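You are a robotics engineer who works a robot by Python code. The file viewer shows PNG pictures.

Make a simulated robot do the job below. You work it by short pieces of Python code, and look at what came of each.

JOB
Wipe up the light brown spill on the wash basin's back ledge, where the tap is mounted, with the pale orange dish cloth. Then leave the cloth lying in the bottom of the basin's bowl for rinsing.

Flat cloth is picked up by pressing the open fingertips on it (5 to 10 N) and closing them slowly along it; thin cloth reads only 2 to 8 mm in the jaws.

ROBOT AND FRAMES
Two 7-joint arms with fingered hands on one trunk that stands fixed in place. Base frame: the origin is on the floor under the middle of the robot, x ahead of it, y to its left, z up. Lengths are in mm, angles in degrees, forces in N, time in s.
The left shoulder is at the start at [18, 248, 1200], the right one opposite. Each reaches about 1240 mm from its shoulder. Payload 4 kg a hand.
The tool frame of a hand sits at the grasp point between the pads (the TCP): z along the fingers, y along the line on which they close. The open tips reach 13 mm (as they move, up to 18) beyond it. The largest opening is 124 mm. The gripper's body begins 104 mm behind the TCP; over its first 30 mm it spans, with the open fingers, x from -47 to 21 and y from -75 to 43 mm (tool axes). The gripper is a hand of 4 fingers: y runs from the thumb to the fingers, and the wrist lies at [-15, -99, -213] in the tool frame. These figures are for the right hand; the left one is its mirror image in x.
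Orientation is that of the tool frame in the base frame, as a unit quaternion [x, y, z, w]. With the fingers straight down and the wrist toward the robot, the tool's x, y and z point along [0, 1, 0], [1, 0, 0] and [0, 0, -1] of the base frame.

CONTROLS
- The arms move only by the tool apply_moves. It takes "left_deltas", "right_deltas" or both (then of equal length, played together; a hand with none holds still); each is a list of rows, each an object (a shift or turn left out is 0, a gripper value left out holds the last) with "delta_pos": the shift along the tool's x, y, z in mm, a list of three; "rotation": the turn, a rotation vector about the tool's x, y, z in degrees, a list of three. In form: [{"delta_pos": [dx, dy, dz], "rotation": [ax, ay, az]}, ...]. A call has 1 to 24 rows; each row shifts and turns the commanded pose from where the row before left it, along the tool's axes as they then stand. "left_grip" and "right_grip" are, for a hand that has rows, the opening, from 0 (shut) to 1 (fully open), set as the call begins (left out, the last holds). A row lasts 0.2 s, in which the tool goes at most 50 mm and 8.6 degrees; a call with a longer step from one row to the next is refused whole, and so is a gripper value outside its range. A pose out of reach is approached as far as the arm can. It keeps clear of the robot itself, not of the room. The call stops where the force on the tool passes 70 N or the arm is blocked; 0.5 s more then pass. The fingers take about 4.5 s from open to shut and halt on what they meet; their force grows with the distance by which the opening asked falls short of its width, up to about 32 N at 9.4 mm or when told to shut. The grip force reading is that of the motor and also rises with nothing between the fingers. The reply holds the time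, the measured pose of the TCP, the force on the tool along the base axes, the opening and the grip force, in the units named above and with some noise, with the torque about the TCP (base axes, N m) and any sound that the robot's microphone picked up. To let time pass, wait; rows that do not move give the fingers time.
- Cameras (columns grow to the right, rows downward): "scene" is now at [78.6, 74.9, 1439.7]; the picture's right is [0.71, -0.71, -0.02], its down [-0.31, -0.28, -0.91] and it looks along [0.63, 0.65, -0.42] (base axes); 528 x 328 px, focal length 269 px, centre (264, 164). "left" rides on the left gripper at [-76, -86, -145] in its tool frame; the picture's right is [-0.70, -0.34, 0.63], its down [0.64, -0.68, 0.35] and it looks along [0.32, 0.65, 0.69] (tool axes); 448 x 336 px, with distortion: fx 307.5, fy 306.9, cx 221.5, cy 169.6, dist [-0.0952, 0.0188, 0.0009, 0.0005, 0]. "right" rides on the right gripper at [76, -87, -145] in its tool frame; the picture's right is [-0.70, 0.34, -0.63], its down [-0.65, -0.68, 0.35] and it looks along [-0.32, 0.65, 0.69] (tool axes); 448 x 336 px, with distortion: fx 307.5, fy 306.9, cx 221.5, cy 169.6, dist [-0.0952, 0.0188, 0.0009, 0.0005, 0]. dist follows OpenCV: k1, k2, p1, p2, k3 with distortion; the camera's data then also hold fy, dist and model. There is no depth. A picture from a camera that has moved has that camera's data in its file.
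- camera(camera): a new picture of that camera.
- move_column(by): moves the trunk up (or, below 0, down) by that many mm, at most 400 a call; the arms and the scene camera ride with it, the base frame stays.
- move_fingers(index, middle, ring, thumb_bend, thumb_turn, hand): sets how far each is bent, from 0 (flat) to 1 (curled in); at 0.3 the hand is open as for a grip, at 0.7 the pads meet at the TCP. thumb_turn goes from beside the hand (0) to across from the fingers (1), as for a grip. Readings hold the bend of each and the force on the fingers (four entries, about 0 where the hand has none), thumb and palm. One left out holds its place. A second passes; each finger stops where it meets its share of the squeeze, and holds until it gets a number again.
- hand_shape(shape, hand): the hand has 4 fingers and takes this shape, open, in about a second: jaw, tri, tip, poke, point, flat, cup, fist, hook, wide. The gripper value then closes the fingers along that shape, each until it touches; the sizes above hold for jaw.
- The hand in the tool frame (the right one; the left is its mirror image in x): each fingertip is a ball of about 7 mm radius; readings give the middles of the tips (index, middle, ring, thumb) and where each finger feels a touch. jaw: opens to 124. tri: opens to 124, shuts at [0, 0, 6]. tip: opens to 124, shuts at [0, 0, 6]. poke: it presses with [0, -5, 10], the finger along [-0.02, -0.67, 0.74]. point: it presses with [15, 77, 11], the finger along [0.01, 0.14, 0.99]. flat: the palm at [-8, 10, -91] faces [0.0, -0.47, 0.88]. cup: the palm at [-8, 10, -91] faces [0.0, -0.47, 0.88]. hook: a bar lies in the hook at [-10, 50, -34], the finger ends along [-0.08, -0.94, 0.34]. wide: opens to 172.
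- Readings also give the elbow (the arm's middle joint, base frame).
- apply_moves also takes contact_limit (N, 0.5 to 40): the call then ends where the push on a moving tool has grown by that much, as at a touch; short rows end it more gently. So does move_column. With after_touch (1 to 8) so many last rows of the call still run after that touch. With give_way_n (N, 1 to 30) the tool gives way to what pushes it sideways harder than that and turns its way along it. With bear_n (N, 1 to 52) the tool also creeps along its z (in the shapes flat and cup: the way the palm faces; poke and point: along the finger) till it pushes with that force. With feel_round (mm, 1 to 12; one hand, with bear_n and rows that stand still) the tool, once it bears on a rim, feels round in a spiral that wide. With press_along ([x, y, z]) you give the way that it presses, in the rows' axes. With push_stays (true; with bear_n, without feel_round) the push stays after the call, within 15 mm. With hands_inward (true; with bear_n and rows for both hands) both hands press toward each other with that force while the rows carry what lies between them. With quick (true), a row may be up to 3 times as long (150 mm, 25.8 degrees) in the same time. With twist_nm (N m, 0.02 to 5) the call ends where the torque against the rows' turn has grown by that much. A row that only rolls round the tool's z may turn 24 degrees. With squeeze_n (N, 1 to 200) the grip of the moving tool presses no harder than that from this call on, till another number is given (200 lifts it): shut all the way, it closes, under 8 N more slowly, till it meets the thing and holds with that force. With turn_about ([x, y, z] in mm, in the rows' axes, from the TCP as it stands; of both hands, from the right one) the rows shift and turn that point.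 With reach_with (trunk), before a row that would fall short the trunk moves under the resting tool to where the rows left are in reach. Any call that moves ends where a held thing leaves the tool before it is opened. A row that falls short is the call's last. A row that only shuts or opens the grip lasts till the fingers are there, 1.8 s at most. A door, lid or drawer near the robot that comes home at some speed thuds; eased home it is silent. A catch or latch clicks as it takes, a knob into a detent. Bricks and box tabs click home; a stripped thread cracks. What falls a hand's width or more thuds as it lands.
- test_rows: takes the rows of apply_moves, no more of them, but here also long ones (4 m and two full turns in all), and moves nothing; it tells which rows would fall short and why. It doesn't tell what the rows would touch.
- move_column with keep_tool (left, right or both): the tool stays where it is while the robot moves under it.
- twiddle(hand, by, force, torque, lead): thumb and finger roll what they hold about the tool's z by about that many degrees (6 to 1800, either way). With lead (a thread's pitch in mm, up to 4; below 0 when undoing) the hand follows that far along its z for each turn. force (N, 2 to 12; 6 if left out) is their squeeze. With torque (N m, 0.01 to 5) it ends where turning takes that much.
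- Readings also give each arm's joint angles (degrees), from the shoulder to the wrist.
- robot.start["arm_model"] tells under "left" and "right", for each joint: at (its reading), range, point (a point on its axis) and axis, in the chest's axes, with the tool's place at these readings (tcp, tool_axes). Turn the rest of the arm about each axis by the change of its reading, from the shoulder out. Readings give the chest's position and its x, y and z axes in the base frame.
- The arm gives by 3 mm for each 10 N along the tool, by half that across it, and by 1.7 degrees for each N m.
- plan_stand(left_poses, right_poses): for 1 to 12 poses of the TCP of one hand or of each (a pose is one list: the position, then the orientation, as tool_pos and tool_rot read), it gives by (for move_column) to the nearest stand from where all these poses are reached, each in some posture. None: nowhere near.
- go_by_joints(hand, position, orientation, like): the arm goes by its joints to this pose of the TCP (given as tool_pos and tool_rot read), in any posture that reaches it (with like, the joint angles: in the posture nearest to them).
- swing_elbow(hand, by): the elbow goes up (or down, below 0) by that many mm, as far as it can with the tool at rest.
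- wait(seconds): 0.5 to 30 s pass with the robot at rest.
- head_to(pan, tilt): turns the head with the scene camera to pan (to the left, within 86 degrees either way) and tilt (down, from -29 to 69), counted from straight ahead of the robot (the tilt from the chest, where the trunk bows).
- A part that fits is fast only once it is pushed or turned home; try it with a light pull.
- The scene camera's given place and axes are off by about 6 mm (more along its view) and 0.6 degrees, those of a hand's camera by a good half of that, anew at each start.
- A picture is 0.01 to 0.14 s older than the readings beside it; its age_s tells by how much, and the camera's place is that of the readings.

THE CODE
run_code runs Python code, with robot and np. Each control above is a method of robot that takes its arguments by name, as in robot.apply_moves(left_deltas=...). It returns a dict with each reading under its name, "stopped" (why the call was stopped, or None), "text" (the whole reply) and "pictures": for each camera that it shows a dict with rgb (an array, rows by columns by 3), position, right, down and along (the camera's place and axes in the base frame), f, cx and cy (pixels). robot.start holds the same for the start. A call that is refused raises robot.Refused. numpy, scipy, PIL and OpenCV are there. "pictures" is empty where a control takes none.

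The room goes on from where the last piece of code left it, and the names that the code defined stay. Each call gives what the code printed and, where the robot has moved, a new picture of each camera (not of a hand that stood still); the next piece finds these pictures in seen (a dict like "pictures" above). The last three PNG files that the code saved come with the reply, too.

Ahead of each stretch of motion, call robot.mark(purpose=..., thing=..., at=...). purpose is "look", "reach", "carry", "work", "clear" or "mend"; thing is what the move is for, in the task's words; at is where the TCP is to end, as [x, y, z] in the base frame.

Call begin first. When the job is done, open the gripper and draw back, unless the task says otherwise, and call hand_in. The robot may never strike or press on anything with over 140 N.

Request:
begin()

```text
The code runs in /workdir/runs/start0.
clock: 0.0
left_tool_pos: [438.8, 647.1, 1320.0]
left_tool_rot: [0.707, 0.708, -0.001, 0.0]
left_force: [-0.2, 0.0, -0.2]
left_moment: [0.03, -0.01, 0.01]
left_grip_width: 123.5
left_finger_force: 0.1
left_shape: jaw
left_bend: [0.3, 0.3, 0.3, 0.3, 0.98]
left_finger forces: [0.1, 0.0, 0.0, 0.0, 0.1, 0.1]
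left_fingertips: [[-8.0, 69.3, 5.1], [9.3, 69.2, 4.9], [27.1, 70.1, -0.6], [-0.6, -69.1, 0.0]]
left_joint angles: [-3.5, 84.6, 54.9, 112.3, 90.7, -102.7, 18.2]
left_elbow: [37.8, 766.9, 1175.3]
right_tool_pos: [433.6, 70.2, 1407.3]
right_tool_rot: [0.707, 0.707, -0.001, -0.001]
right_force: [-1.1, -0.3, 0.1]
right_moment: [0.01, 0.0, 0.01]
right_grip_width: 123.7
right_finger_force: 0.2
right_shape: jaw
right_bend: [0.3, 0.3, 0.3, 0.3, 0.98]
right_finger forces: [0.1, 0.0, 0.0, 0.0, 0.1, 0.1]
right_fingertips: [[8.6, 68.5, 5.1], [-9.3, 69.4, 5.1], [-26.3, 69.2, -0.2], [0.5, -69.7, 1.5]]
right_joint angles: [159.7, 22.8, -105.2, 114.3, -65.0, 76.8, -95.1]
right_elbow: [213.6, -415.9, 1649.4]
trunk travel left (down, up): [-357.0, 120.0]
chest position: [-19.9, 5.1, 1200.6]
chest axes: [[0.9993, 0.0002, -0.0383], [-0.0004, 1.0, -0.0039], [0.0383, 0.0039, 0.9993]]
head pan, tilt: [45.0, 23.0]
at 0 s; pictures: scene, right, left
```

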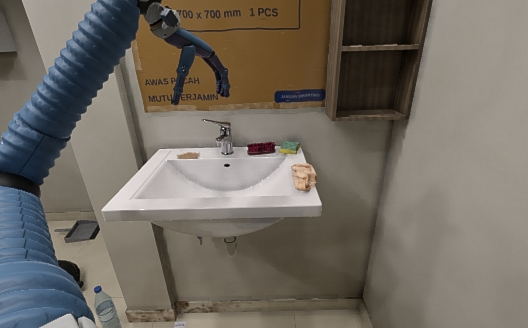

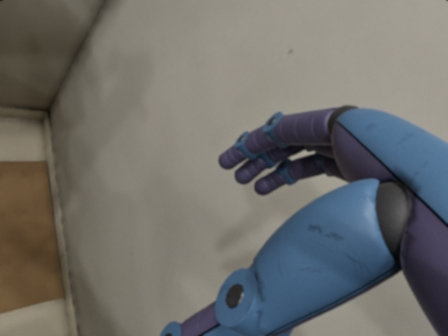

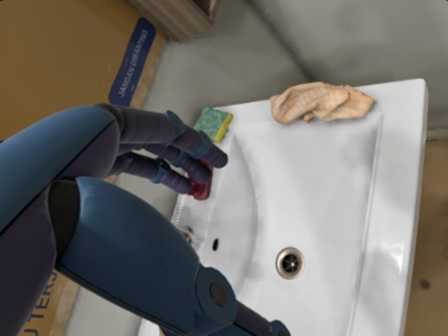

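```python
import numpy as np, cv2, json
from PIL import Image
s=robot.start
print(s.keys())
for k,v in s['pictures'].items():
    print(k,{a:b for a,b in v.items() if a!='rgb'})
print(s['arm_model'])
def save(p,name,scale=3,box=None):
    im=Image.fromarray(np.asarray(p['rgb']).astype(np.uint8))
    if box: im=im.crop(box)
    im=im.resize((im.width*scale,im.height*scale),Image.BICUBIC); im.save(name)
save(s['pictures']['scene'],'a.png',5,(85,90,345,270))
save(s['pictures']['left'],'b.png',3)
```

```text
dict_keys(['stopped', 'text', 'clock', 'left_tool_pos', 'left_tool_rot', 'left_force', 'left_moment', 'left_grip_width', 'left_finger_force', 'left_shape', 'left_bend', 'left_finger forces', 'left_fingertips', 'left_joint angles', 'left_elbow', 'right_tool_pos', 'right_tool_rot', 'right_force', 'right_moment', 'right_grip_width', 'right_finger_force', 'right_shape', 'right_bend', 'right_finger forces', 'right_fingertips', 'right_joint angles', 'right_elbow', 'trunk travel left (down, up)', 'chest position', 'chest axes', 'head pan, tilt', 'pictures', 'arm_model'])
scene {'position': array([  78.6,   74.9, 1439.7]), 'right': array([ 0.7072, -0.7065, -0.0244]), 'down': array([-0.3112, -0.2802, -0.9081]), 'along': array([ 0.6348,  0.6498, -0.418 ]), 'f': 269.3, 'cx': 264.0, 'cy': 164.0, 'age_s': 0.049}
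right {'position': array([ 347.3,  147.5, 1553.1]), 'right': array([ 0.3395, -0.6948,  0.634 ]), 'down': array([-0.6814, -0.6463, -0.3434]), 'along': array([ 0.6483, -0.3154, -0.6929]), 'f': 307.5, 'cx': 221.5, 'cy': 169.6, 'fy': 306.9, 'dist': array([-0.0952,  0.0188,  0.0009,  0.0005,  0.    ]), 'model': 'radial', 'age_s': 0.052}
left {'position': array([ 350.8,  570.4, 1464.6]), 'right': array([-0.3382, -0.6962, -0.6332]), 'down': array([-0.6817,  0.6451, -0.3452]), 'along': array([ 0.6488,  0.3148, -0.6927]), 'f': 307.5, 'cx': 221.5, 'cy': 169.6, 'fy': 306.9, 'dist': array([-0.0952,  0.0188,  0.0009,  0.0005,  0.    ]), 'model': 'radial', 'age_s': 0.037}
{'left': {'at': [-3.52, 84.6, 54.87, 112.3, 90.74, -102.73, 18.16], 'range': [[-66.0, 170.0], [-23.0, 147.0], [-147.0, 147.0], [2.0, 144.0], [-164.0, 164.0], [-115.0, 115.0], [-172.0, 172.0]], 'point': [[37.4, 158.1, 2.6], [37.4, 243.4, 2.9], [36.5, 398.8, -11.1], [57.2, 764.0, -15.5], [154.5, 751.2, 108.3], [343.2, 650.2, 354.6], [378.0, 650.5, 312.1]], 'axis': [[0.0001, -1.0, -0.0039], [0.9982, 0.0004, -0.0594], [0.0057, -0.9959, 0.0901], [0.7824, -0.0516, -0.6206], [-0.5783, 0.3094, -0.7549], [-0.2411, -0.9488, -0.2041], [-0.6327, -0.0058, 0.7743]], 'slides': [False, False, False, False, False, False, False], 'tcp': [450.6, 636.8, 145.4], 'tool_axes': [[-0.0002, 1.0, 0.0073], [0.9992, -0.0001, 0.0393], [0.0393, 0.0073, -0.9992]]}, 'right': {'at': [159.65, 22.81, -105.25, 114.34, -65.02, 76.77, -95.08], 'range': [[-66.0, 170.0], [-23.0, 147.0], [-147.0, 147.0], [2.0, 144.0], [-164.0, 164.0], [-115.0, 115.0], [-172.0, 172.0]], 'point': [[37.5, -167.4, 1.3], [37.5, -252.7, 1.0], [87.2, -313.7, 135.7], [217.0, -423.5, 459.6], [265.7, -274.1, 474.5], [334.6, 42.7, 436.7], [369.4, 43.0, 394.1]], 'axis': [[0.0001, -1.0,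 -0.0039], [0.9383, 0.0015, -0.3458], [0.3188, -0.3909, 0.8634], [-0.8701, 0.2406, 0.4302], [0.2111, 0.9706, -0.1159], [-0.7712, 0.0925, -0.6298], [0.6329, 0.0057, -0.7742]], 'slides': [False, False, False, False, False, False, False], 'tcp': [442.0, 59.2, 227.7], 'tool_axes': [[-0.0005, 1.0, 0.007], [0.9992, 0.0002, 0.0395], [0.0395, 0.007, -0.9992]]}}
at 0 s; pictures: a.png, b.png
```

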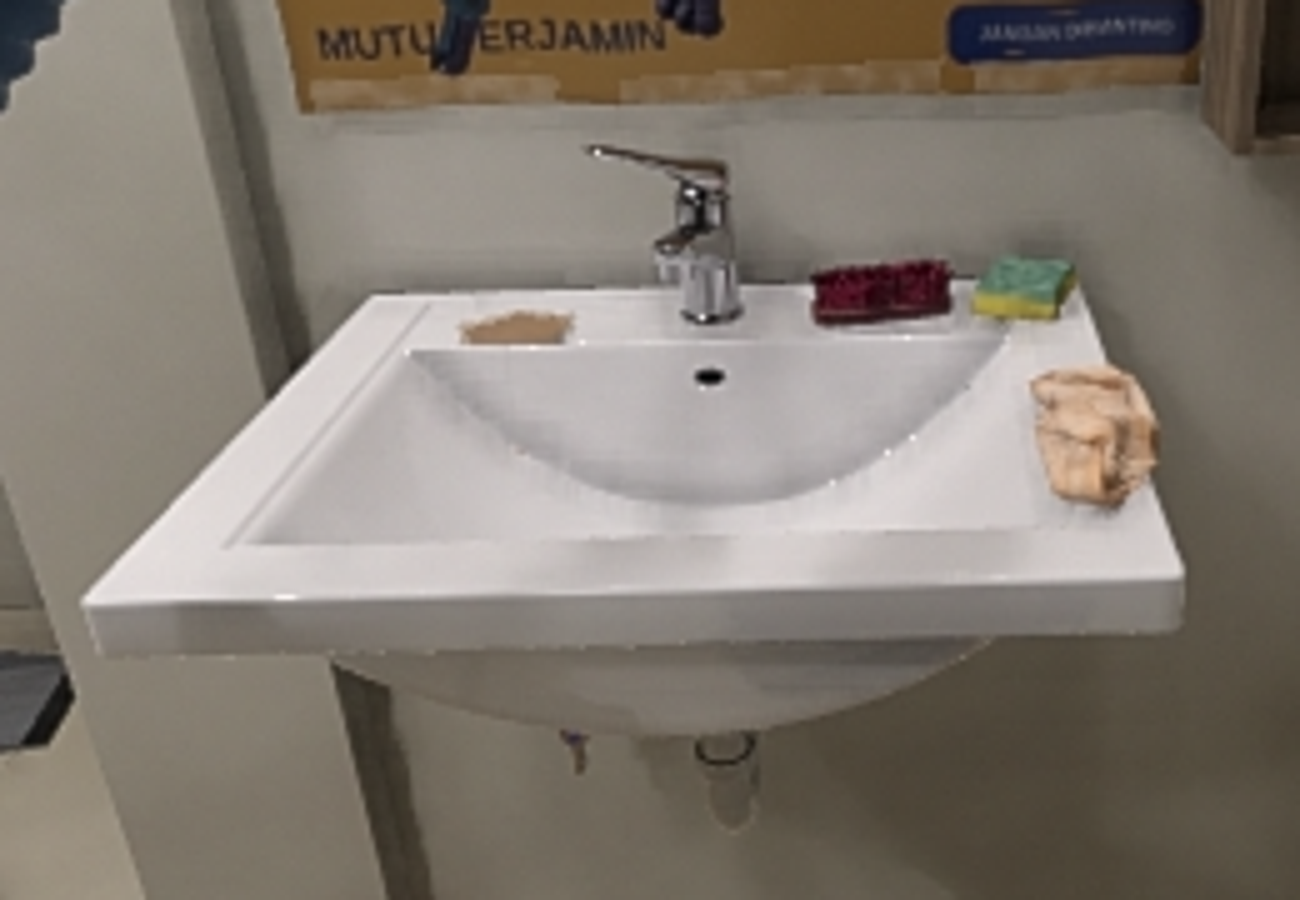

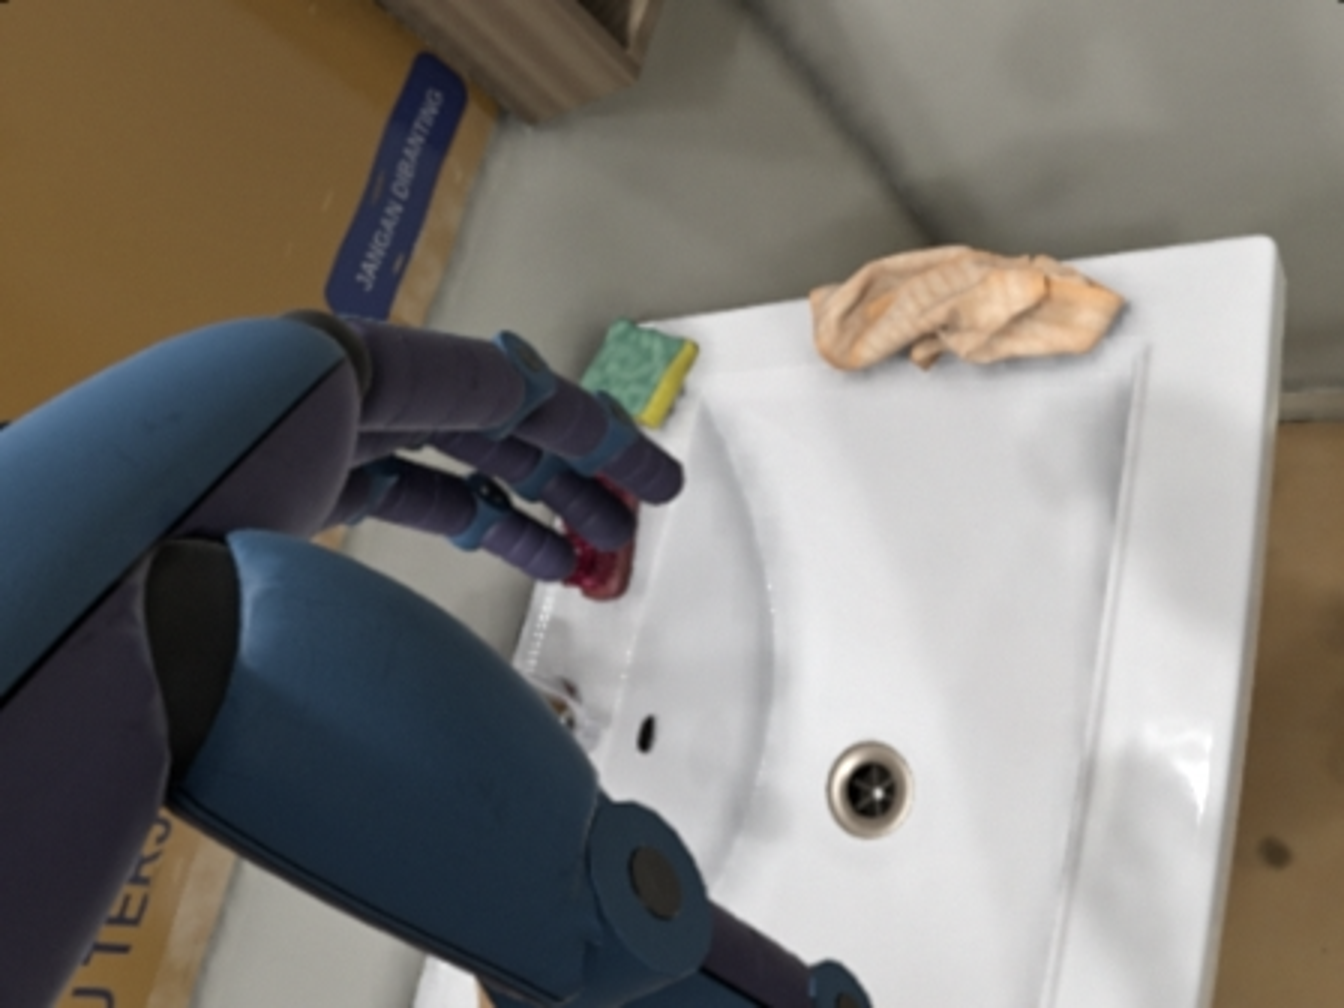

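```python
from scipy.spatial.transform import Rotation as R
def ray(p,u,v):
    if 'dist' in p and p['dist'] is not None:
        K=np.array([[p['f'],0,p['cx']],[0,p.get('fy',p['f']),p['cy']],[0,0,1]])
        x,y=cv2.undistortPoints(np.array([[[u,v]]],float),K,np.array(p['dist'],float))[0,0]
    else: x=(u-p['cx'])/p['f']; y=(v-p['cy'])/p['f']
    d=np.array(p['along'])+x*np.array(p['right'])+y*np.array(p['down'])
    return np.array(p['position'],float),d/np.linalg.norm(d)
def tri(*rs):
    A=np.zeros((3,3));b=np.zeros(3)
    for o,d in rs:
        M=np.eye(3)-np.outer(d,d);A+=M;b+=M@o
    X=np.linalg.solve(A,b)
    return X.round(1),[round(float(np.linalg.norm(np.cross(X-o,d))),1) for o,d in rs]
def onz(r,z):
    o,d=r; return (o+d*(z-o[2])/d[2]).round(1)
def proj(p,X):
    X=np.atleast_2d(X)-np.array(p['position'])
    c=np.stack([X@p['right'],X@p['down'],X@p['along']],1)
    x=c[:,0]/c[:,2];y=c[:,1]/c[:,2]
    if 'dist' in p and p['dist'] is not None:
        k1,k2,p1,p2,k3=p['dist'];r2=x*x+y*y
        g=1+k1*r2+k2*r2*r2
        x,y=x*g+2*p1*x*y+p2*(r2+2*x*x),y*g+p1*(r2+2*y*y)+2*p2*x*y
    return np.stack([p['cx']+p['f']*x,p['cy']+p.get('fy',p['f'])*y],1)
S0=s['pictures']['scene'];L0=s['pictures']['left']
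sr=lambda a,b: ray(S0,85+a/5-.5,90+b/5-.5)
lr=lambda a,b: ray(L0,a/3-.5,b/3-.5)
for n,a,b in [('FR',(1181,573),(1270,240)),('hole',(709,376),(646,734)),('bowlBR',(1008,338),(700,392)),('sponge FR bot',(1056,318),(699,347)),('spongeFL bot',(975,316),(658,428)),('sponge BRtop',(1074,262),(622,320)),('cloth front',(1115,505),(1125,300)),('cloth backL',(1035,380),(835,368)),('bowlFR',(1057,527),(1150,345))]:
    print(n,tri(sr(*a),lr(*b)))
```

```text
FR (array([ 620.8,  414. , 1027.4]), [1.6, 1.6])
hole (array([649.4, 870. , 996.4]), [1.8, 1.8])
bowlBR (array([ 822.2,  706.8, 1022.6]), [3.8, 3.8])
sponge FR bot (array([ 850.5,  685.7, 1033.7]), [0.2, 0.2])
spongeFL bot (array([ 823.4,  745.5, 1028.2]), [1.0, 1.0])
sponge BRtop (array([ 913.3,  719.1, 1054.2]), [1.3, 1.3])
cloth front (array([ 647.6,  479.6, 1032.1]), [2.5, 2.5])
cloth backL (array([ 743.3,  618.8, 1037.7]), [1.0, 1.0])
bowlFR (array([ 613.2,  490.8, 1030.9]), [2.1, 2.1])
at 0 s; pictures: none, as the robot has not moved
```

```python
Z=1028
P={}
for n,a in [('FR',(1183,573)),('FL',(82,603)),('BL',(373,296)),('BR',(1075,280)),('bowlBL',(408,351)),('bowlBR',(1008,338)),('bowlFL',(245,545)),('recessFL',(222,548)),('recessBL',(428,303)),('spillL',(460,332)),('spillR',(575,322)),('spillB',(525,310)),('spillFL',(465,344)),('spillFR',(562,344)),('tapbaseF',(711,324)),('tapbaseL',(681,317)),('tapbaseR',(742,316)),('brushFL',(815,325)),('brushFR',(950,316))]:
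    P[n]=onz(sr(*a),Z);print(n,P[n],onz(sr(*a),1022))
for n,a in [('FR',(1272,238)),('F2',(1200,1000)),('R2',(640,325)),('bowlFR',(1150,345)),('bowlF2',(1050,990)),('bowlBR',(700,392)),('bowlB2',(618,700)),('back',(520,660)),('back2',(420,990)),('spill?',(480,995))]:
    print(n,onz(lr(*a),Z))
for z in (940,920,900,880): print(onz(lr(870,790),z))
```

```text
FR [ 623.   412.8 1028. ] [ 631.   417.7 1022. ]
FL [ 191.5  833.7 1028. ] [ 193.2  844.8 1022. ]
BL [ 513.5 1160.3 1028. ] [ 519.8 1176.1 1022. ]
BR [ 938.4  735.7 1028. ] [ 950.9  745.3 1022. ]
bowlBL [ 477.8 1025.4 1028. ] [ 483.6 1039.3 1022. ]
bowlBR [ 805.8  696.5 1028. ] [ 816.4  705.6 1022. ]
bowlFL [ 277.3  828.4 1028. ] [ 280.2  839.3 1022. ]
recessFL [ 266.7  835.  1028. ] [ 269.4  846.1 1022. ]
recessBL [ 537.6 1108.8 1028. ] [ 544.3 1123.8 1022. ]
spillL [ 524.3 1029.8 1028. ] [ 530.8 1043.7 1022. ]
spillR [ 598.1  978.1 1028. ] [ 605.7  991.3 1022. ]
spillB [ 584.6 1032.2 1028. ] [ 591.9 1046.2 1022. ]
spillFL [ 514.8 1004.4 1028. ] [ 521.2 1018.  1022. ]
spillFR [ 566.3  946.9 1028. ] [ 573.4  959.6 1022. ]
tapbaseF [ 669.4  891.8 1028. ] [ 678.   903.7 1022. ]
tapbaseL [ 662.2  922.  1028. ] [ 670.7  934.3 1022. ]
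tapbaseR [ 696.8  886.3 1028. ] [ 705.8  898.1 1022. ]
brushFL [ 723.7  827.7 1028. ] [ 733.1  838.6 1022. ]
brushFR [ 808.7  760.3 1028. ] [ 819.4  770.3 1022. ]
FR [ 618.9  413.9 1028. ]
F2 [ 370.8  656.5 1028. ]
R2 [ 925.4  717.7 1028. ]
bowlFR [ 617.2  489.2 1028. ]
bowlF2 [ 400.9  707.7 1028. ]
bowlBR [ 821.5  704.3 1028. ]
bowlB2 [ 664.7  859.8 1028. ]
back [ 748.9  927.9 1028. ]
back2 [ 583.7 1099.8 1028. ]
spill? [ 554.8 1042.6 1028. ]
[553.5 769.7 940. ]
[561.2 777.3 920. ]
[568.9 784.9 900. ]
[576.7 792.5 880. ]
at 0 s; pictures: none, as the robot has not moved
```

```python
O=np.array([620,414,0.]);U=np.array([-0.7125,0.7017,0]);W=np.array([0.7017,0.7125,0]);ZZ=np.array([0,0,1.])
def B(X): X=np.array(X,float)-O; return np.array([X@U,X@W,X[2]]).round(1)
def F(u,w,z): return O+u*U+w*W+z*ZZ
def avg(cam,n=8):
    ps=[robot.camera(camera=cam)['pictures'][cam] for i in range(n)]
    p=dict(ps[0]);p['rgb']=np.mean([q['rgb'] for q in ps],0)
    for k in('position','right','down','along'): p[k]=np.mean([q[k] for q in ps],0)
    return p
S0=avg('scene');L0=avg('left')
for n in P: print(n,B(P[n]))
for n,a in [('pillarL',(128,322)),('pillarR',(173,321)),('wallbase',(180,313)),('corner',(360,309)),('rw',(370,327))]:
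    print(n,B(onz(ray(S0,*a),0)))
def onw(r,w):
    o,d=r;t=(w-(o-O)@W)/(d@W);return B(o+t*d)
for w in(300,330,360,385): print('levertip',onw(sr(588,150),w),'top',onw(sr(712,162),w),'spout',onw(sr(668,245),w-60))
print('cab',onw(sr(1200,122),455),onw(sr(1235,153),340), onw(lr(500,115),455),B(tri(sr(1235,153),lr(640,80))[0]))
save(S0,'a.png',10,(165,105,285,175))
save(S0,'b.png',14,(275,150,335,205))
save(L0,'c.png',8,(255,60,400,150))
```

```text
FR [  -3.     1.3 1028. ]
FL [ 599.8   -1.6 1028. ]
BL [ 599.6  457.  1028. ]
BR [  -1.1  452.6 1028. ]
bowlBL [ 530.3  335.8 1028. ]
bowlBR [  65.8  331.7 1028. ]
bowlFL [ 535.    54.8 1028. ]
recessFL [ 547.1   52.1 1028. ]
recessBL [ 546.3  437.2 1028. ]
spillL [ 500.3  371.6 1028. ]
spillR [ 411.4  386.6 1028. ]
spillB [ 459.   415.6 1028. ]
spillFL [ 489.2  346.8 1028. ]
spillFR [ 412.2  342.  1028. ]
tapbaseF [ 300.1  375.1 1028. ]
tapbaseL [ 326.4  391.6 1028. ]
tapbaseR [ 276.7  390.4 1028. ]
brushFL [ 216.4  367.5 1028. ]
brushFR [ 108.5  379.1 1028. ]
pillarL [950.5 401.3   0. ]
pillarR [693.7 401.2  -0. ]
wallbase [667.3 450.    0. ]
corner [-385.4  448.9    0. ]
rw [-404.   339.9    0. ]
levertip [ 363.6  300.  1192.8] top [ 277.8  300.  1181.9] spout [ 303.6  240.  1142.1]
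levertip [ 370.6  330.  1184.8] top [ 282.   330.  1173.5] spout [ 309.   270.  1131.8]
levertip [ 377.6  360.  1176.7] top [ 286.2  360.  1165.1] spout [ 314.5  300.  1121.4]
levertip [ 383.5  385.  1170. ] top [ 289.7  385.  1158.1] spout [ 319.   325.  1112.8]
cab [ -98.8  455.  1161.4] [ -99.8  340.  1167.4] [ -91.8  455.  1189.8] [ -98.9  338.4 1167. ]
at 0 s; pictures: a.png, b.png, c.png
```

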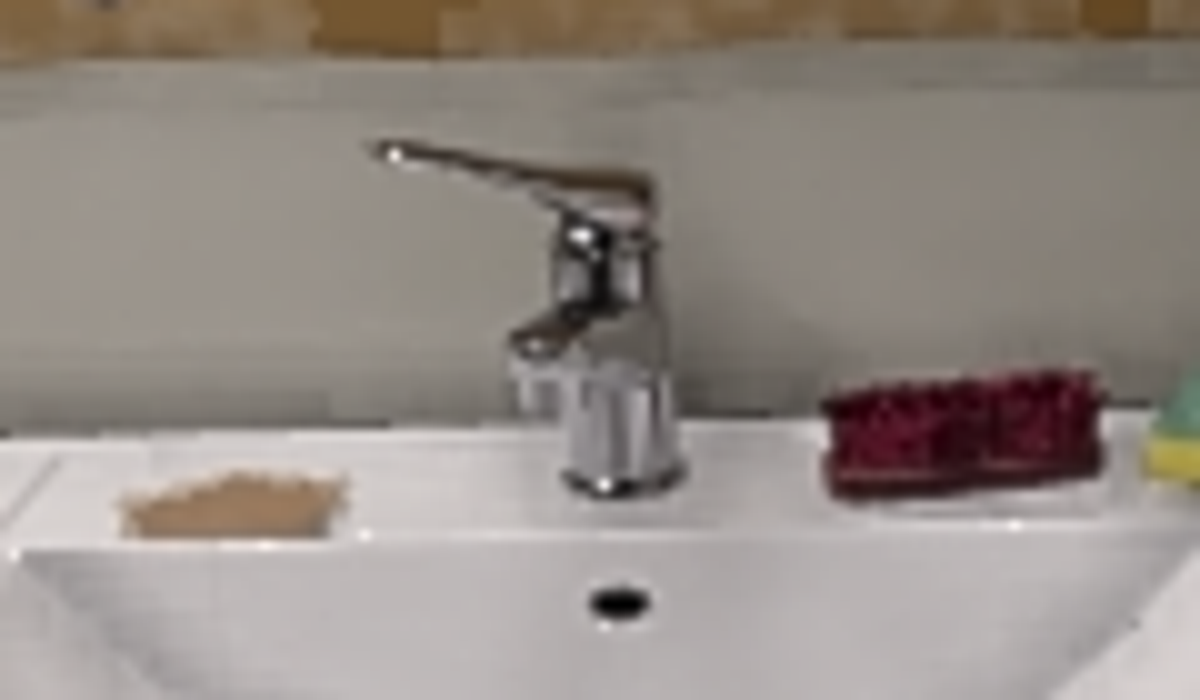

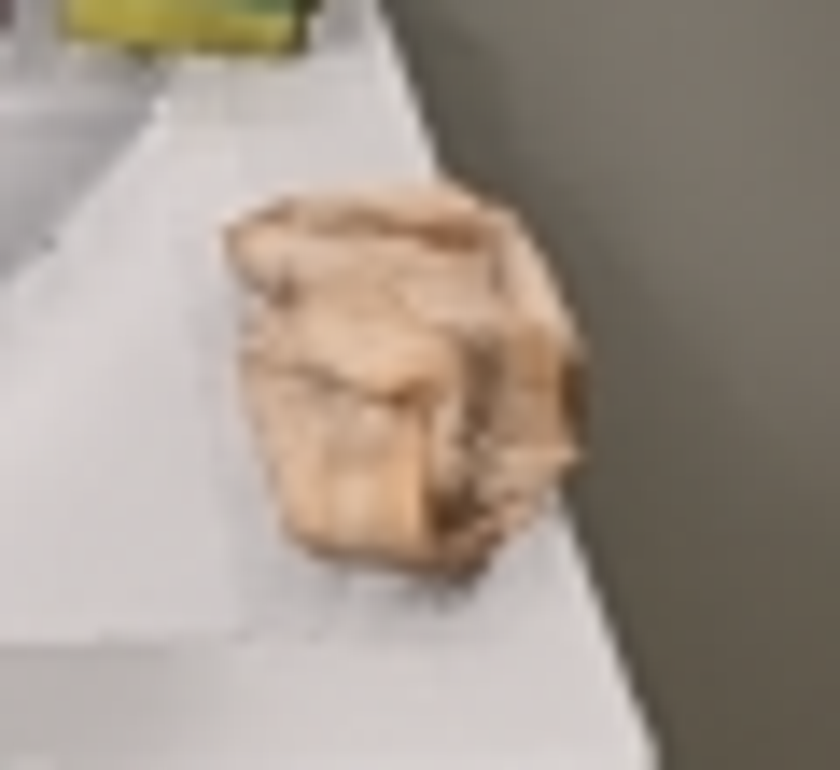

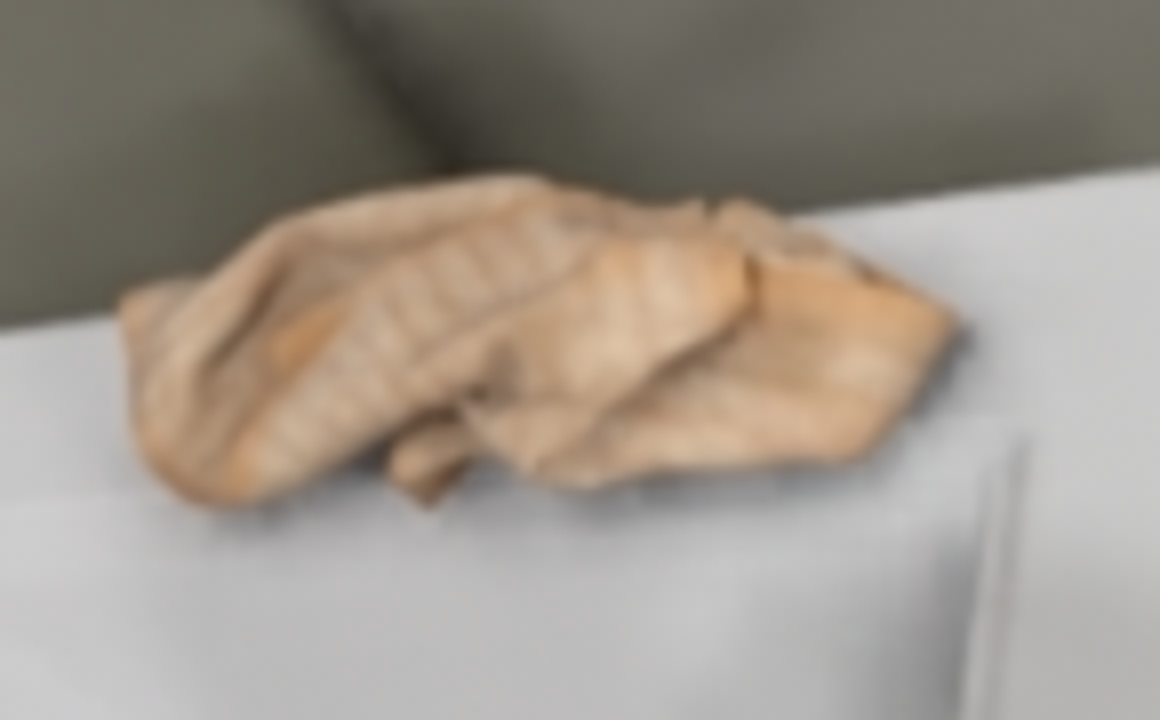

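```python
def cmask(p,box):
    a=np.asarray(p['rgb'],float);m=(a[...,0]-a[...,2]>28)&(a[...,0]>90)
    mm=np.zeros_like(m);x0,y0,x1,y1=box;mm[y0:y1,x0:x1]=m[y0:y1,x0:x1]
    from scipy.ndimage import binary_fill_holes,binary_closing
    return binary_fill_holes(binary_closing(mm))
mS=cmask(S0,(288,160,322,195));mL=cmask(L0,(265,75,385,130))
g=np.array(np.meshgrid(np.arange(-40,100,2),np.arange(30,290,2),np.arange(1028,1100,2),indexing='ij')).reshape(3,-1).T
G=O+g[:,:1]*U+g[:,1:2]*W+g[:,2:]*ZZ
def inside(p,m,G):
    q=np.round(proj(p,G)).astype(int);q[:,0]=q[:,0].clip(0,m.shape[1]-1);q[:,1]=q[:,1].clip(0,m.shape[0]-1);return m[q[:,1],q[:,0]]
h=g[inside(S0,mS,G)&inside(L0,mL,G)]
for w in range(40,270,14):
    k=h[h[:,1]==w]
    if len(k):print(w,k[:,0].min(),k[:,0].max(),k[:,2].max())
s2=lambda a,b: ray(S0,275+a/14-.5,150+b/14-.5)
l2=lambda a,b: ray(L0,255+a/8-.5,60+b/8-.5)
for a,b in[((425,385),(750,262)),((295,540),(860,455)),((420,555),(955,320)),((230,240),(215,495)),((440,185),(125,295))]:
    X,e=tri(s2(*a),l2(*b));print(B(X),e)
def ori(yaw,pitch=0,roll=0):
    # yaw 0: tool y into wall; 90: tool y to the right
    a=np.radians(yaw);y=-np.sin(a)*U+np.cos(a)*W;z=-ZZ;x=np.cross(y,z)
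    return R.from_matrix(np.stack([x,y,z],1))*R.from_euler('xy',[pitch,roll],degrees=True)
def pose(u,w,z,r): return list(map(float,F(u,w,z)))+list(map(float,r.as_quat()))
print(B(s['left_tool_pos']),B(s['left_elbow']))
print(robot.plan_stand(left_poses=[pose(28,150,1045,ori(90)),pose(450,370,1045,ori(45)),pose(500,370,1045,ori(45)),pose(450,370,1045,ori(70)),pose(300,190,960,ori(45))])['text'])
```

```text
54 52 74 1098
68 26 72 1098
82 14 70 1098
96 4 72 1098
110 -6 70 1098
124 -10 68 1098
138 -12 68 1092
152 -16 66 1084
166 -20 64 1078
180 -22 64 1072
194 -22 62 1066
208 -24 60 1060
222 -24 58 1052
236 -20 54 1046
250 -12 44 1040
264 -12 14 1034
[  29.5   96.1 1062.7] [0.6, 0.6]
[  58.3   80.4 1034.5] [0.3, 0.3]
[  34.1   63.5 1040. ] [0.1, 0.1]
[  57.5  223.1 1038.8] [0.7, 0.7]
[  -1.9  263.7 1035. ] [2.4, 2.4]
[ 292.7   38.9 1320. ] [ 662.4 -157.1 1175.3]
by: 0.0
at 0 s; pictures: scene
```

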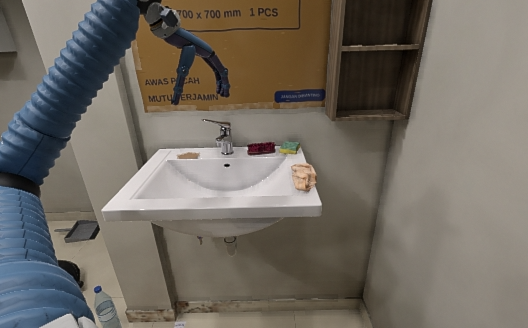

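```python
from scipy.spatial.transform import Slerp
from scipy.interpolate import PchipInterpolator
last=s
def cur(): return np.array(last['left_tool_pos'],float),R.from_quat(last['left_tool_rot'])
def rows_from(ps,rs):
    out=[]
    for i in range(1,len(ps)):
        out.append({'delta_pos':[float(x) for x in rs[i-1].inv().apply(ps[i]-ps[i-1])],'rotation':[float(x) for x in (rs[i-1].inv()*rs[i]).as_rotvec(degrees=True)]})
    return out
def path(wps,n,start=None,ease=True):
    p0,r0=start or cur()
    ps=np.array([p0]+[w[0] for w in wps]);rs=R.concatenate([r0]+[w[1] for w in wps])
    d=[max(np.linalg.norm(ps[i+1]-ps[i]),4*np.degrees((rs[i].inv()*rs[i+1]).magnitude()),1e-3) for i in range(len(ps)-1)]
    t=np.r_[0,np.cumsum(d)];t/=t[-1]
    x=np.linspace(0,1,n+1)
    if ease: x=0.35*x+0.65*(3*x*x-2*x**3)
    x=x.clip(0,1)
    return rows_from(PchipInterpolator(t,ps)(x),Slerp(t,rs)(x))
def show(r):
    global last;last=r
    rr=R.from_quat(r['left_tool_rot']);y=rr.apply([0,1,0]);z=rr.apply([0,0,1])
    f=np.array(r['left_force'])
    print('t',r['clock'],'stop',r['stopped'],'TCP',B(r['left_tool_pos']),'yaw',round(np.degrees(np.arctan2(-y@U,y@W)),1),'z',np.round([z@U,z@W,z[2]],3),'F',np.round([f@U,f@W,f[2]],1),'M',r['left_moment'])
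    print(' w',r['left_grip_width'],'gf',r['left_finger_force'],r['left_finger forces'],'tips',r['left_fingertips'],'elbow',B(r['left_elbow']),'q',r['left_joint angles'])
    for l in r['text'].split('\n'):
        if not l.startswith(('left_tool','left_force','left_mom','left_grip','left_finger_f','left_finger f','left_fingert','left_shape','left_bend','left_joint','left_elbow','right_','clock','trunk','chest','head')): print(' |',l)
rows=path([(F(25,170,1135),ori(95))],14)
print(robot.test_rows(left_deltas=rows)['text'])
```

```text
every row is in reach
left fingertips at the last pose, as now bent (base frame): [[759.0, 493.0, 1132.0], [772.0, 504.0, 1132.0], [785.0, 515.0, 1137.0], [675.0, 604.0, 1136.0]]
at 0 s; pictures: scene
```

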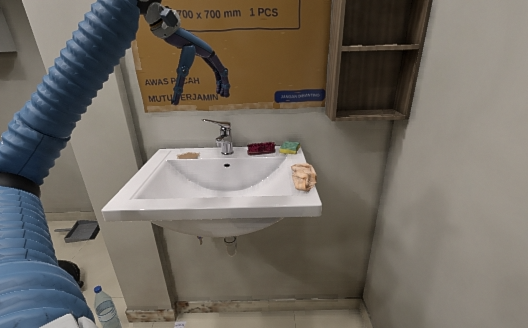

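```python
robot.mark(purpose='reach',thing='pale orange dish cloth',at=[float(x) for x in F(25,170,1125)])
r=robot.apply_moves(left_deltas=path([(F(25,170,1125),ori(95))],14),left_grip=0.92);show(r)
L1=avg('left',4);S1=avg('scene',4)
save(L1,'a.png',3);save(S1,'b.png',3)
```

```text
t 3.4 stop None TCP [  24.6  168.5 1124.3] yaw 95.1 z [-0.    -0.004 -1.   ] F [-0.2 -0.4 -0.6] M [-0.01, -0.01, -0.06]
 w 113.6 gf 0.1 [0.0, 0.0, 0.0, 0.0, 0.1, 0.0] tips [[-8.6, 64.7, 4.9], [9.2, 63.6, 5.1], [26.0, 64.8, 0.0], [0.1, -65.6, 2.7]] elbow [ 518.2  -85.8 1348.2] q [-40.4, 113.1, 42.5, 88.8, 130.8, -58.8, -42.4]
 | left joints allow a turn about the tool's z of: [130.0, -210.0]
at 3 s; pictures: scene, left, a.png, b.png
```

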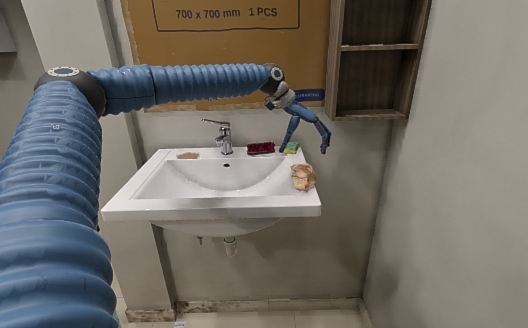

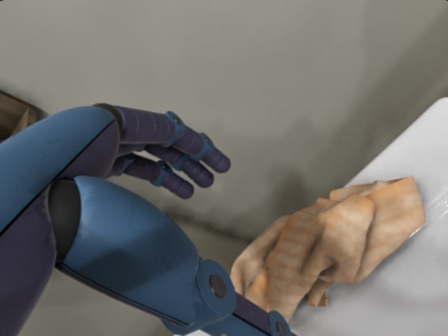

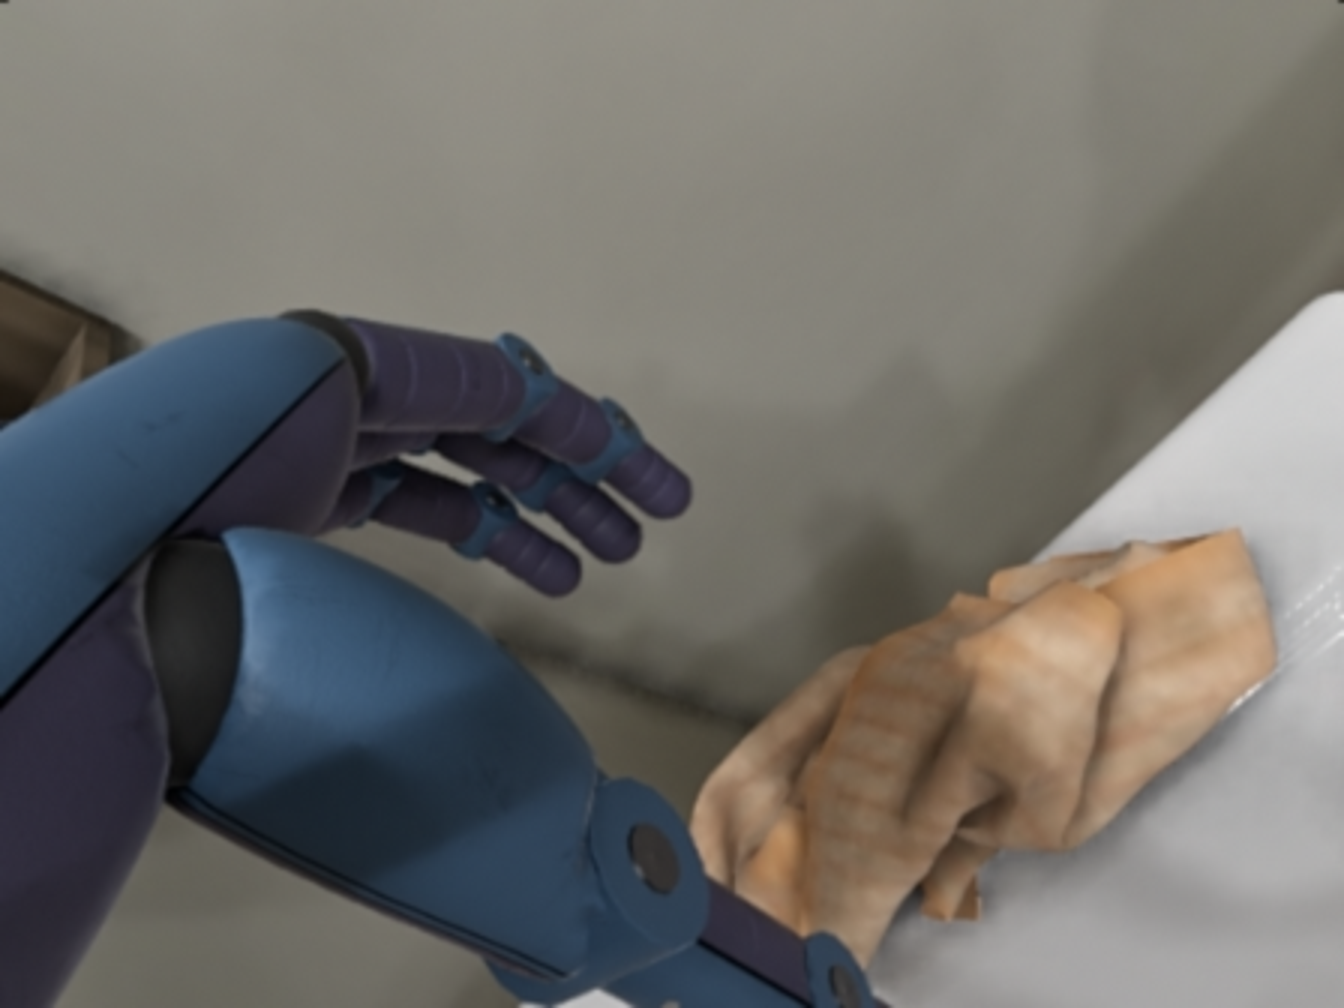

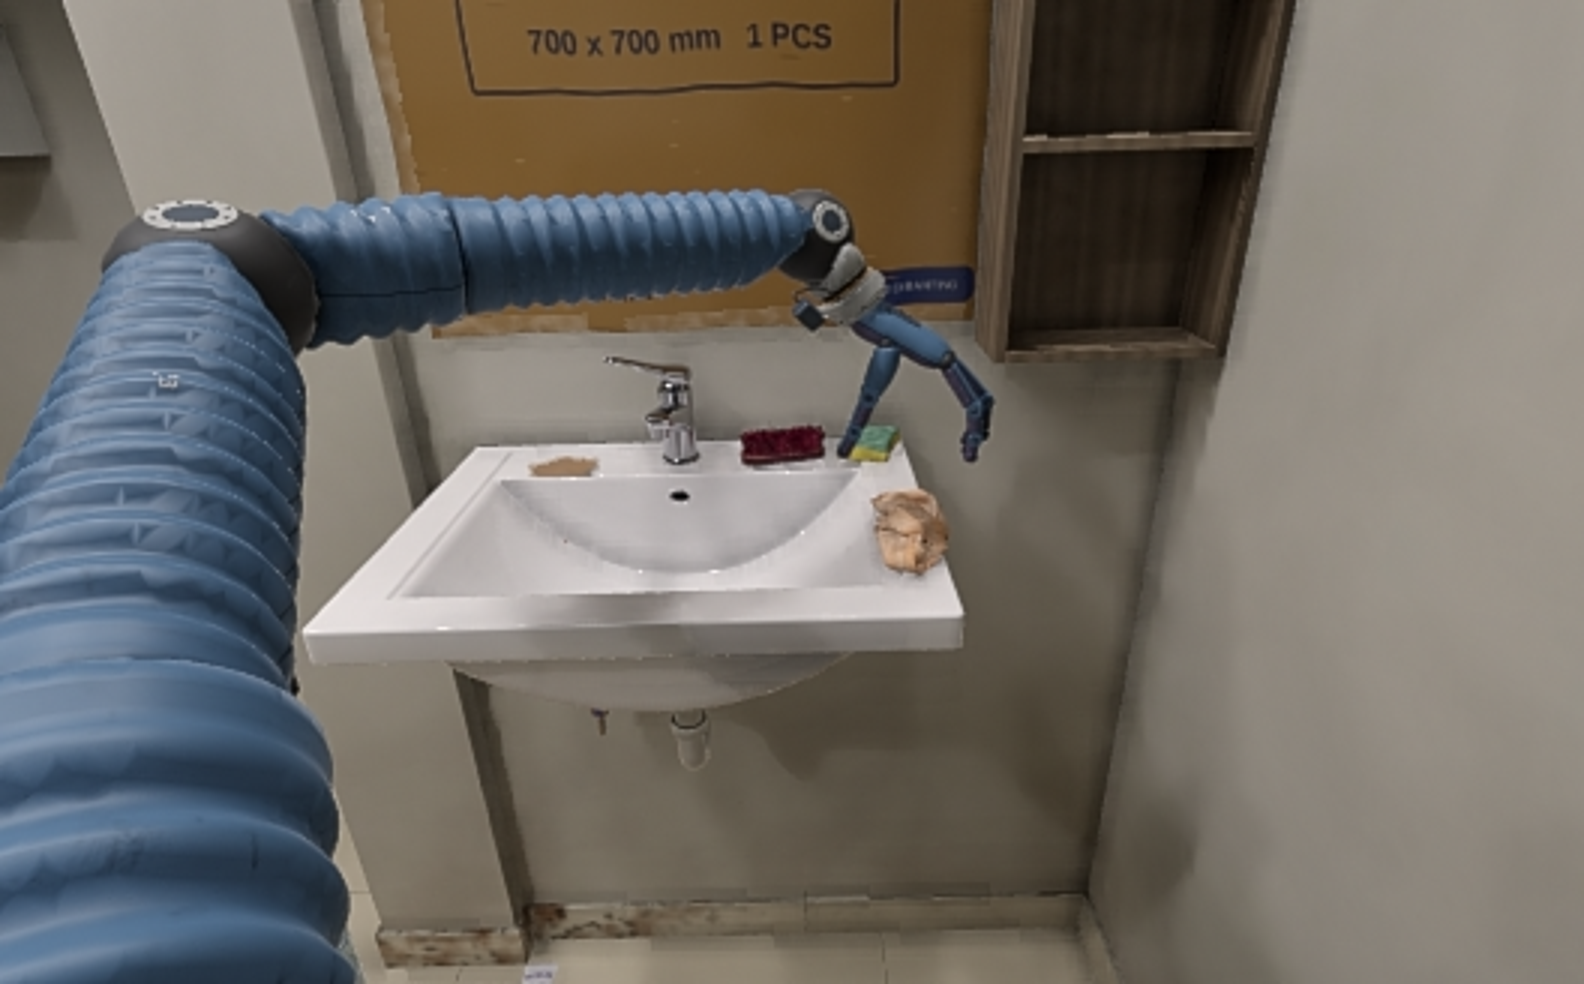

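```python
l1=lambda a,b: ray(L1,a/3-.5,b/3-.5)
for n,a,b in[('fold',(1118,605),(750,262)),('fl',(1277,665),(860,455)),('front',(1240,530),(955,320)),('tab',(978,918),(430,505)),('corner',(955,595),(700,203)),('c2',(992,577),(735,203)),('side',(1065,848),(590,488))]:
    X,e=tri(l1(*a),l2(*b));print(n,B(X),e)
print(B(tri(l1(1335,292),lr(1268,238))[0]))
for a in[(1030,562),(1310,305)]: print(B(onz(l1(*a),1030)))
mL1=cmask(L1,(225,170,430,336));mL1[295:,:300]=True;mL1[260:,:236]=True
h=g[inside(S0,mS,G)&inside(L0,mL,G)&inside(L1,mL1,G)]
for w in range(40,270,14):
    k=h[h[:,1]==w]
    if len(k):print(w,[(z,int(k[k[:,2]==z][:,0].min()),int(k[k[:,2]==z][:,0].max())) for z in range(1032,1080,8) if (k[:,2]==z).any()])
```

```text
fold [  33.2   97.6 1061.9] [3.5, 3.5]
fl [  57.7   82.8 1030. ] [1.7, 1.7]
front [  30.5   66.2 1032.8] [0.8, 0.8]
tab [  60.   175.3 1029.6] [1.7, 1.7]
corner [ -18.1  130.  1015. ] [1.1, 1.1]
c2 [  -9.2  117.5 1025.2] [1.3, 1.3]
side [  54.2  147.5 1016.5] [5.0, 5.0]
[  -3.1    2.3 1021.3]
[-1.000e+00  1.074e+02  1.030e+03]
[  -0.    12.1 1030. ]
68 [(1040, 34, 34)]
82 [(1032, 20, 54), (1040, 24, 58), (1048, 28, 58), (1056, 32, 60), (1064, 36, 60), (1072, 40, 62)]
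96 [(1032, 8, 56), (1040, 12, 60), (1048, 16, 62), (1056, 20, 64), (1064, 24, 66), (1072, 28, 68)]
110 [(1032, -2, 58), (1040, 2, 60), (1048, 6, 64), (1056, 10, 66), (1064, 16, 66), (1072, 20, 64)]
124 [(1032, -4, 56), (1040, 0, 62), (1048, 2, 64), (1056, 8, 66), (1064, 12, 62), (1072, 16, 62)]
138 [(1032, -8, 58), (1040, -2, 62), (1048, 0, 64), (1056, 4, 60), (1064, 8, 60), (1072, 12, 64)]
152 [(1032, -12, 54), (1040, -8, 56), (1048, -4, 58), (1056, -2, 60), (1064, 2, 60), (1072, 8, 62)]
166 [(1032, -18, 52), (1040, -14, 54), (1048, -10, 58), (1056, -6, 62), (1064, 2, 64), (1072, 6, 62)]
180 [(1032, -20, 56), (1040, -14, 56), (1048, -10, 50), (1056, -6, 52), (1064, 0, 56), (1072, 6, 38)]
194 [(1032, -20, 46), (1040, -14, 52), (1048, -10, 60), (1056, -6, 62), (1064, 0, 36)]
208 [(1032, -20, 52), (1040, -14, 58), (1048, -10, 60), (1056, -2, 50)]
222 [(1032, -18, 56), (1040, -14, 58), (1048, -6, 48)]
236 [(1032, -16, 54), (1040, -4, 54)]
250 [(1032, -8, 44), (1040, -2, 28)]
264 [(1032, -10, 10)]
at 3 s; pictures: none, as the robot has not moved
```

```python
tg=F(22,178,1048)
robot.mark(purpose='reach',thing='pale orange dish cloth',at=[float(x) for x in tg])
r=robot.apply_moves(left_deltas=path([(tg,ori(95))],8),left_grip=0.85,contact_limit=6);show(r)
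Lg=r['pictures'].get('left')
if r['stopped'] is None:
    r=robot.apply_moves(left_deltas=[{}]*10,left_grip=0.0,squeeze_n=20);show(r)
L2=avg('left',4);S2=avg('scene',4)
save(L2,'a.png',3);save(S2,'b.png',9,(250,110,360,215))
```

```text
t 7.5 stop None TCP [  22.1  177.1 1049.8] yaw 95.1 z [ 0.001  0.003 -1.   ] F [-0.1 -0.1 -0.3] M [-0.02, -0.03, 0.03]
 w 105.5 gf 0.1 [0.0, 0.1, 0.0, 0.1, 0.0, 0.0] tips [[-7.5, 60.4, 4.8], [8.8, 59.4, 5.8], [24.4, 59.5, -0.3], [-0.6, -59.9, 2.8]] elbow [ 512.8  -76.1 1330. ] q [-45.8, 112.7, 41.4, 89.2, 130.6, -53.0, -45.8]
 | left joints allow a turn about the tool's z of: [130.0, -210.0]
t 13.5 stop None TCP [  22.2  177.2 1050. ] yaw 95.1 z [ 0.001  0.003 -1.   ] F [ 0.  -0.1  0.2] M [0.0, 0.02, 0.0]
 w 0.0 gf 19.8 [0.0, 0.0, 0.1, 0.1, 0.1, 0.1] tips [[-10.5, -0.8, 4.8], [10.0, 2.7, 4.9], [25.0, 0.2, 0.0], [1.3, -9.9, 6.5]] elbow [ 512.8  -76.1 1330. ] q [-45.8, 112.7, 41.4, 89.2, 130.7, -53.0, -45.8]
 | left_mean force: [-0.01, 0.01, 0.3]
 | left joints allow a turn about the tool's z of: [130.0, -210.0]
at 14 s; pictures: scene, left, a.png, b.png
```

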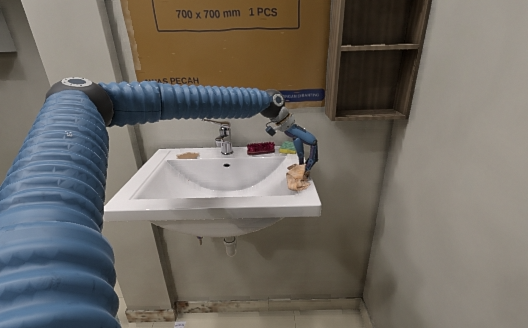

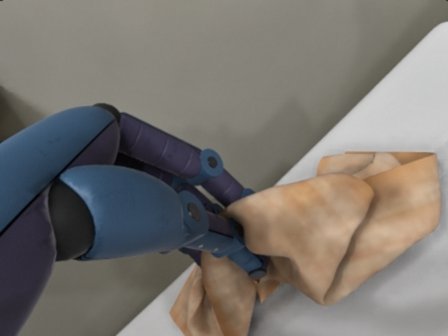

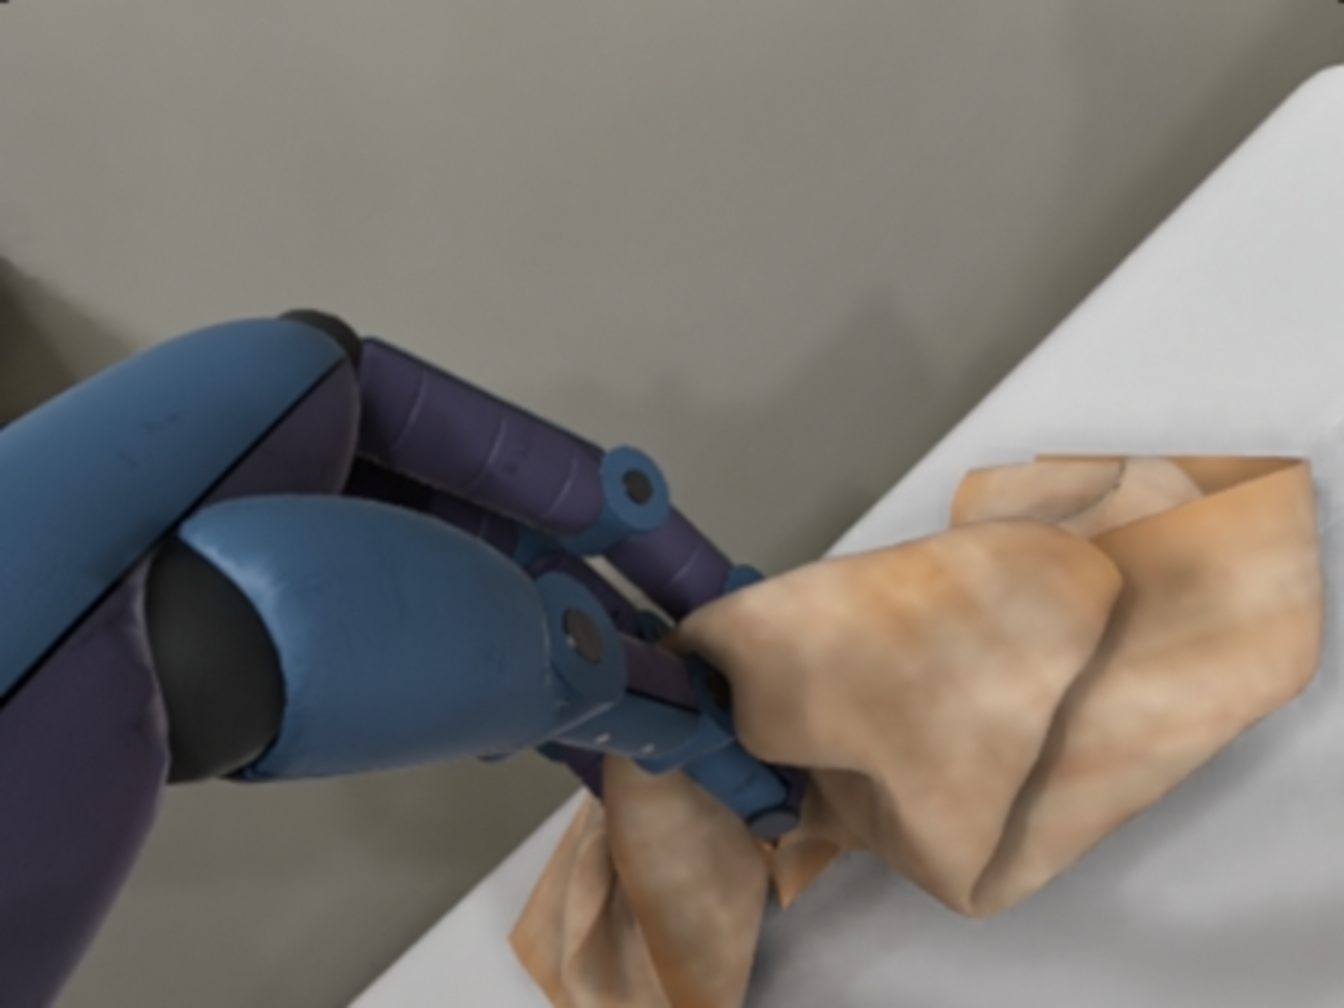

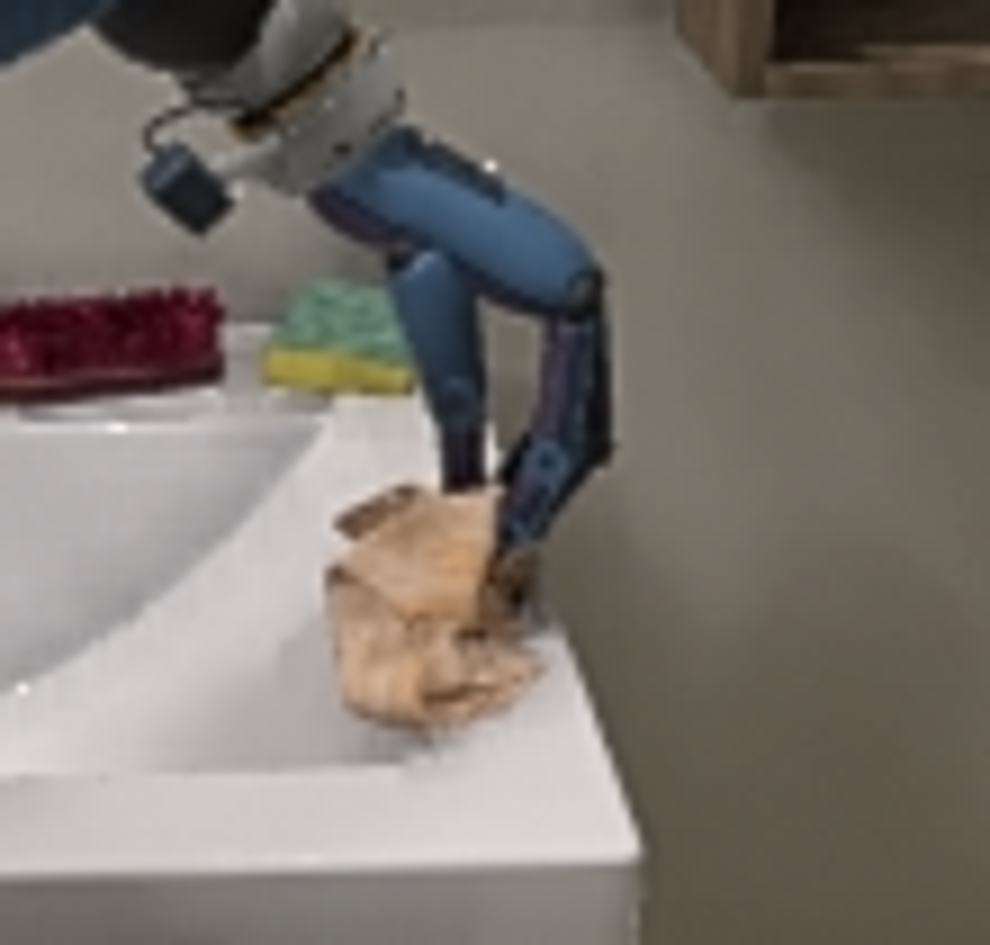

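```python
tg=F(90,178,1150)
robot.mark(purpose='carry',thing='pale orange dish cloth',at=[float(x) for x in tg])
r=robot.apply_moves(left_deltas=path([(F(32,178,1100),ori(94)),(tg,ori(90))],9));show(r)
L3=avg('left',4);S3=avg('scene',4)
save(L3,'a.png',3);save(S3,'b.png',8,(220,85,360,215))
```

```text
t 15.7 stop None TCP [  91.3  178.5 1150.6] yaw 90.0 z [ 0.001 -0.002 -1.   ] F [-0.  1. -1.] M [0.03, 0.0, -0.01]
 w 0.0 gf 20.1 [0.1, 0.1, 0.1, 0.0, 0.0, 0.1] tips [[-10.5, -0.8, 4.8], [10.0, 2.7, 4.9], [25.0, 0.2, 0.0], [1.3, -9.9, 6.5]] elbow [ 568.2 -105.1 1324.5] q [-32.8, 107.1, 40.2, 90.3, 125.4, -63.4, -37.7]
 | left joints allow a turn about the tool's z of: [130.0, -220.0]
at 18 s; pictures: scene, left, a.png, b.png
```

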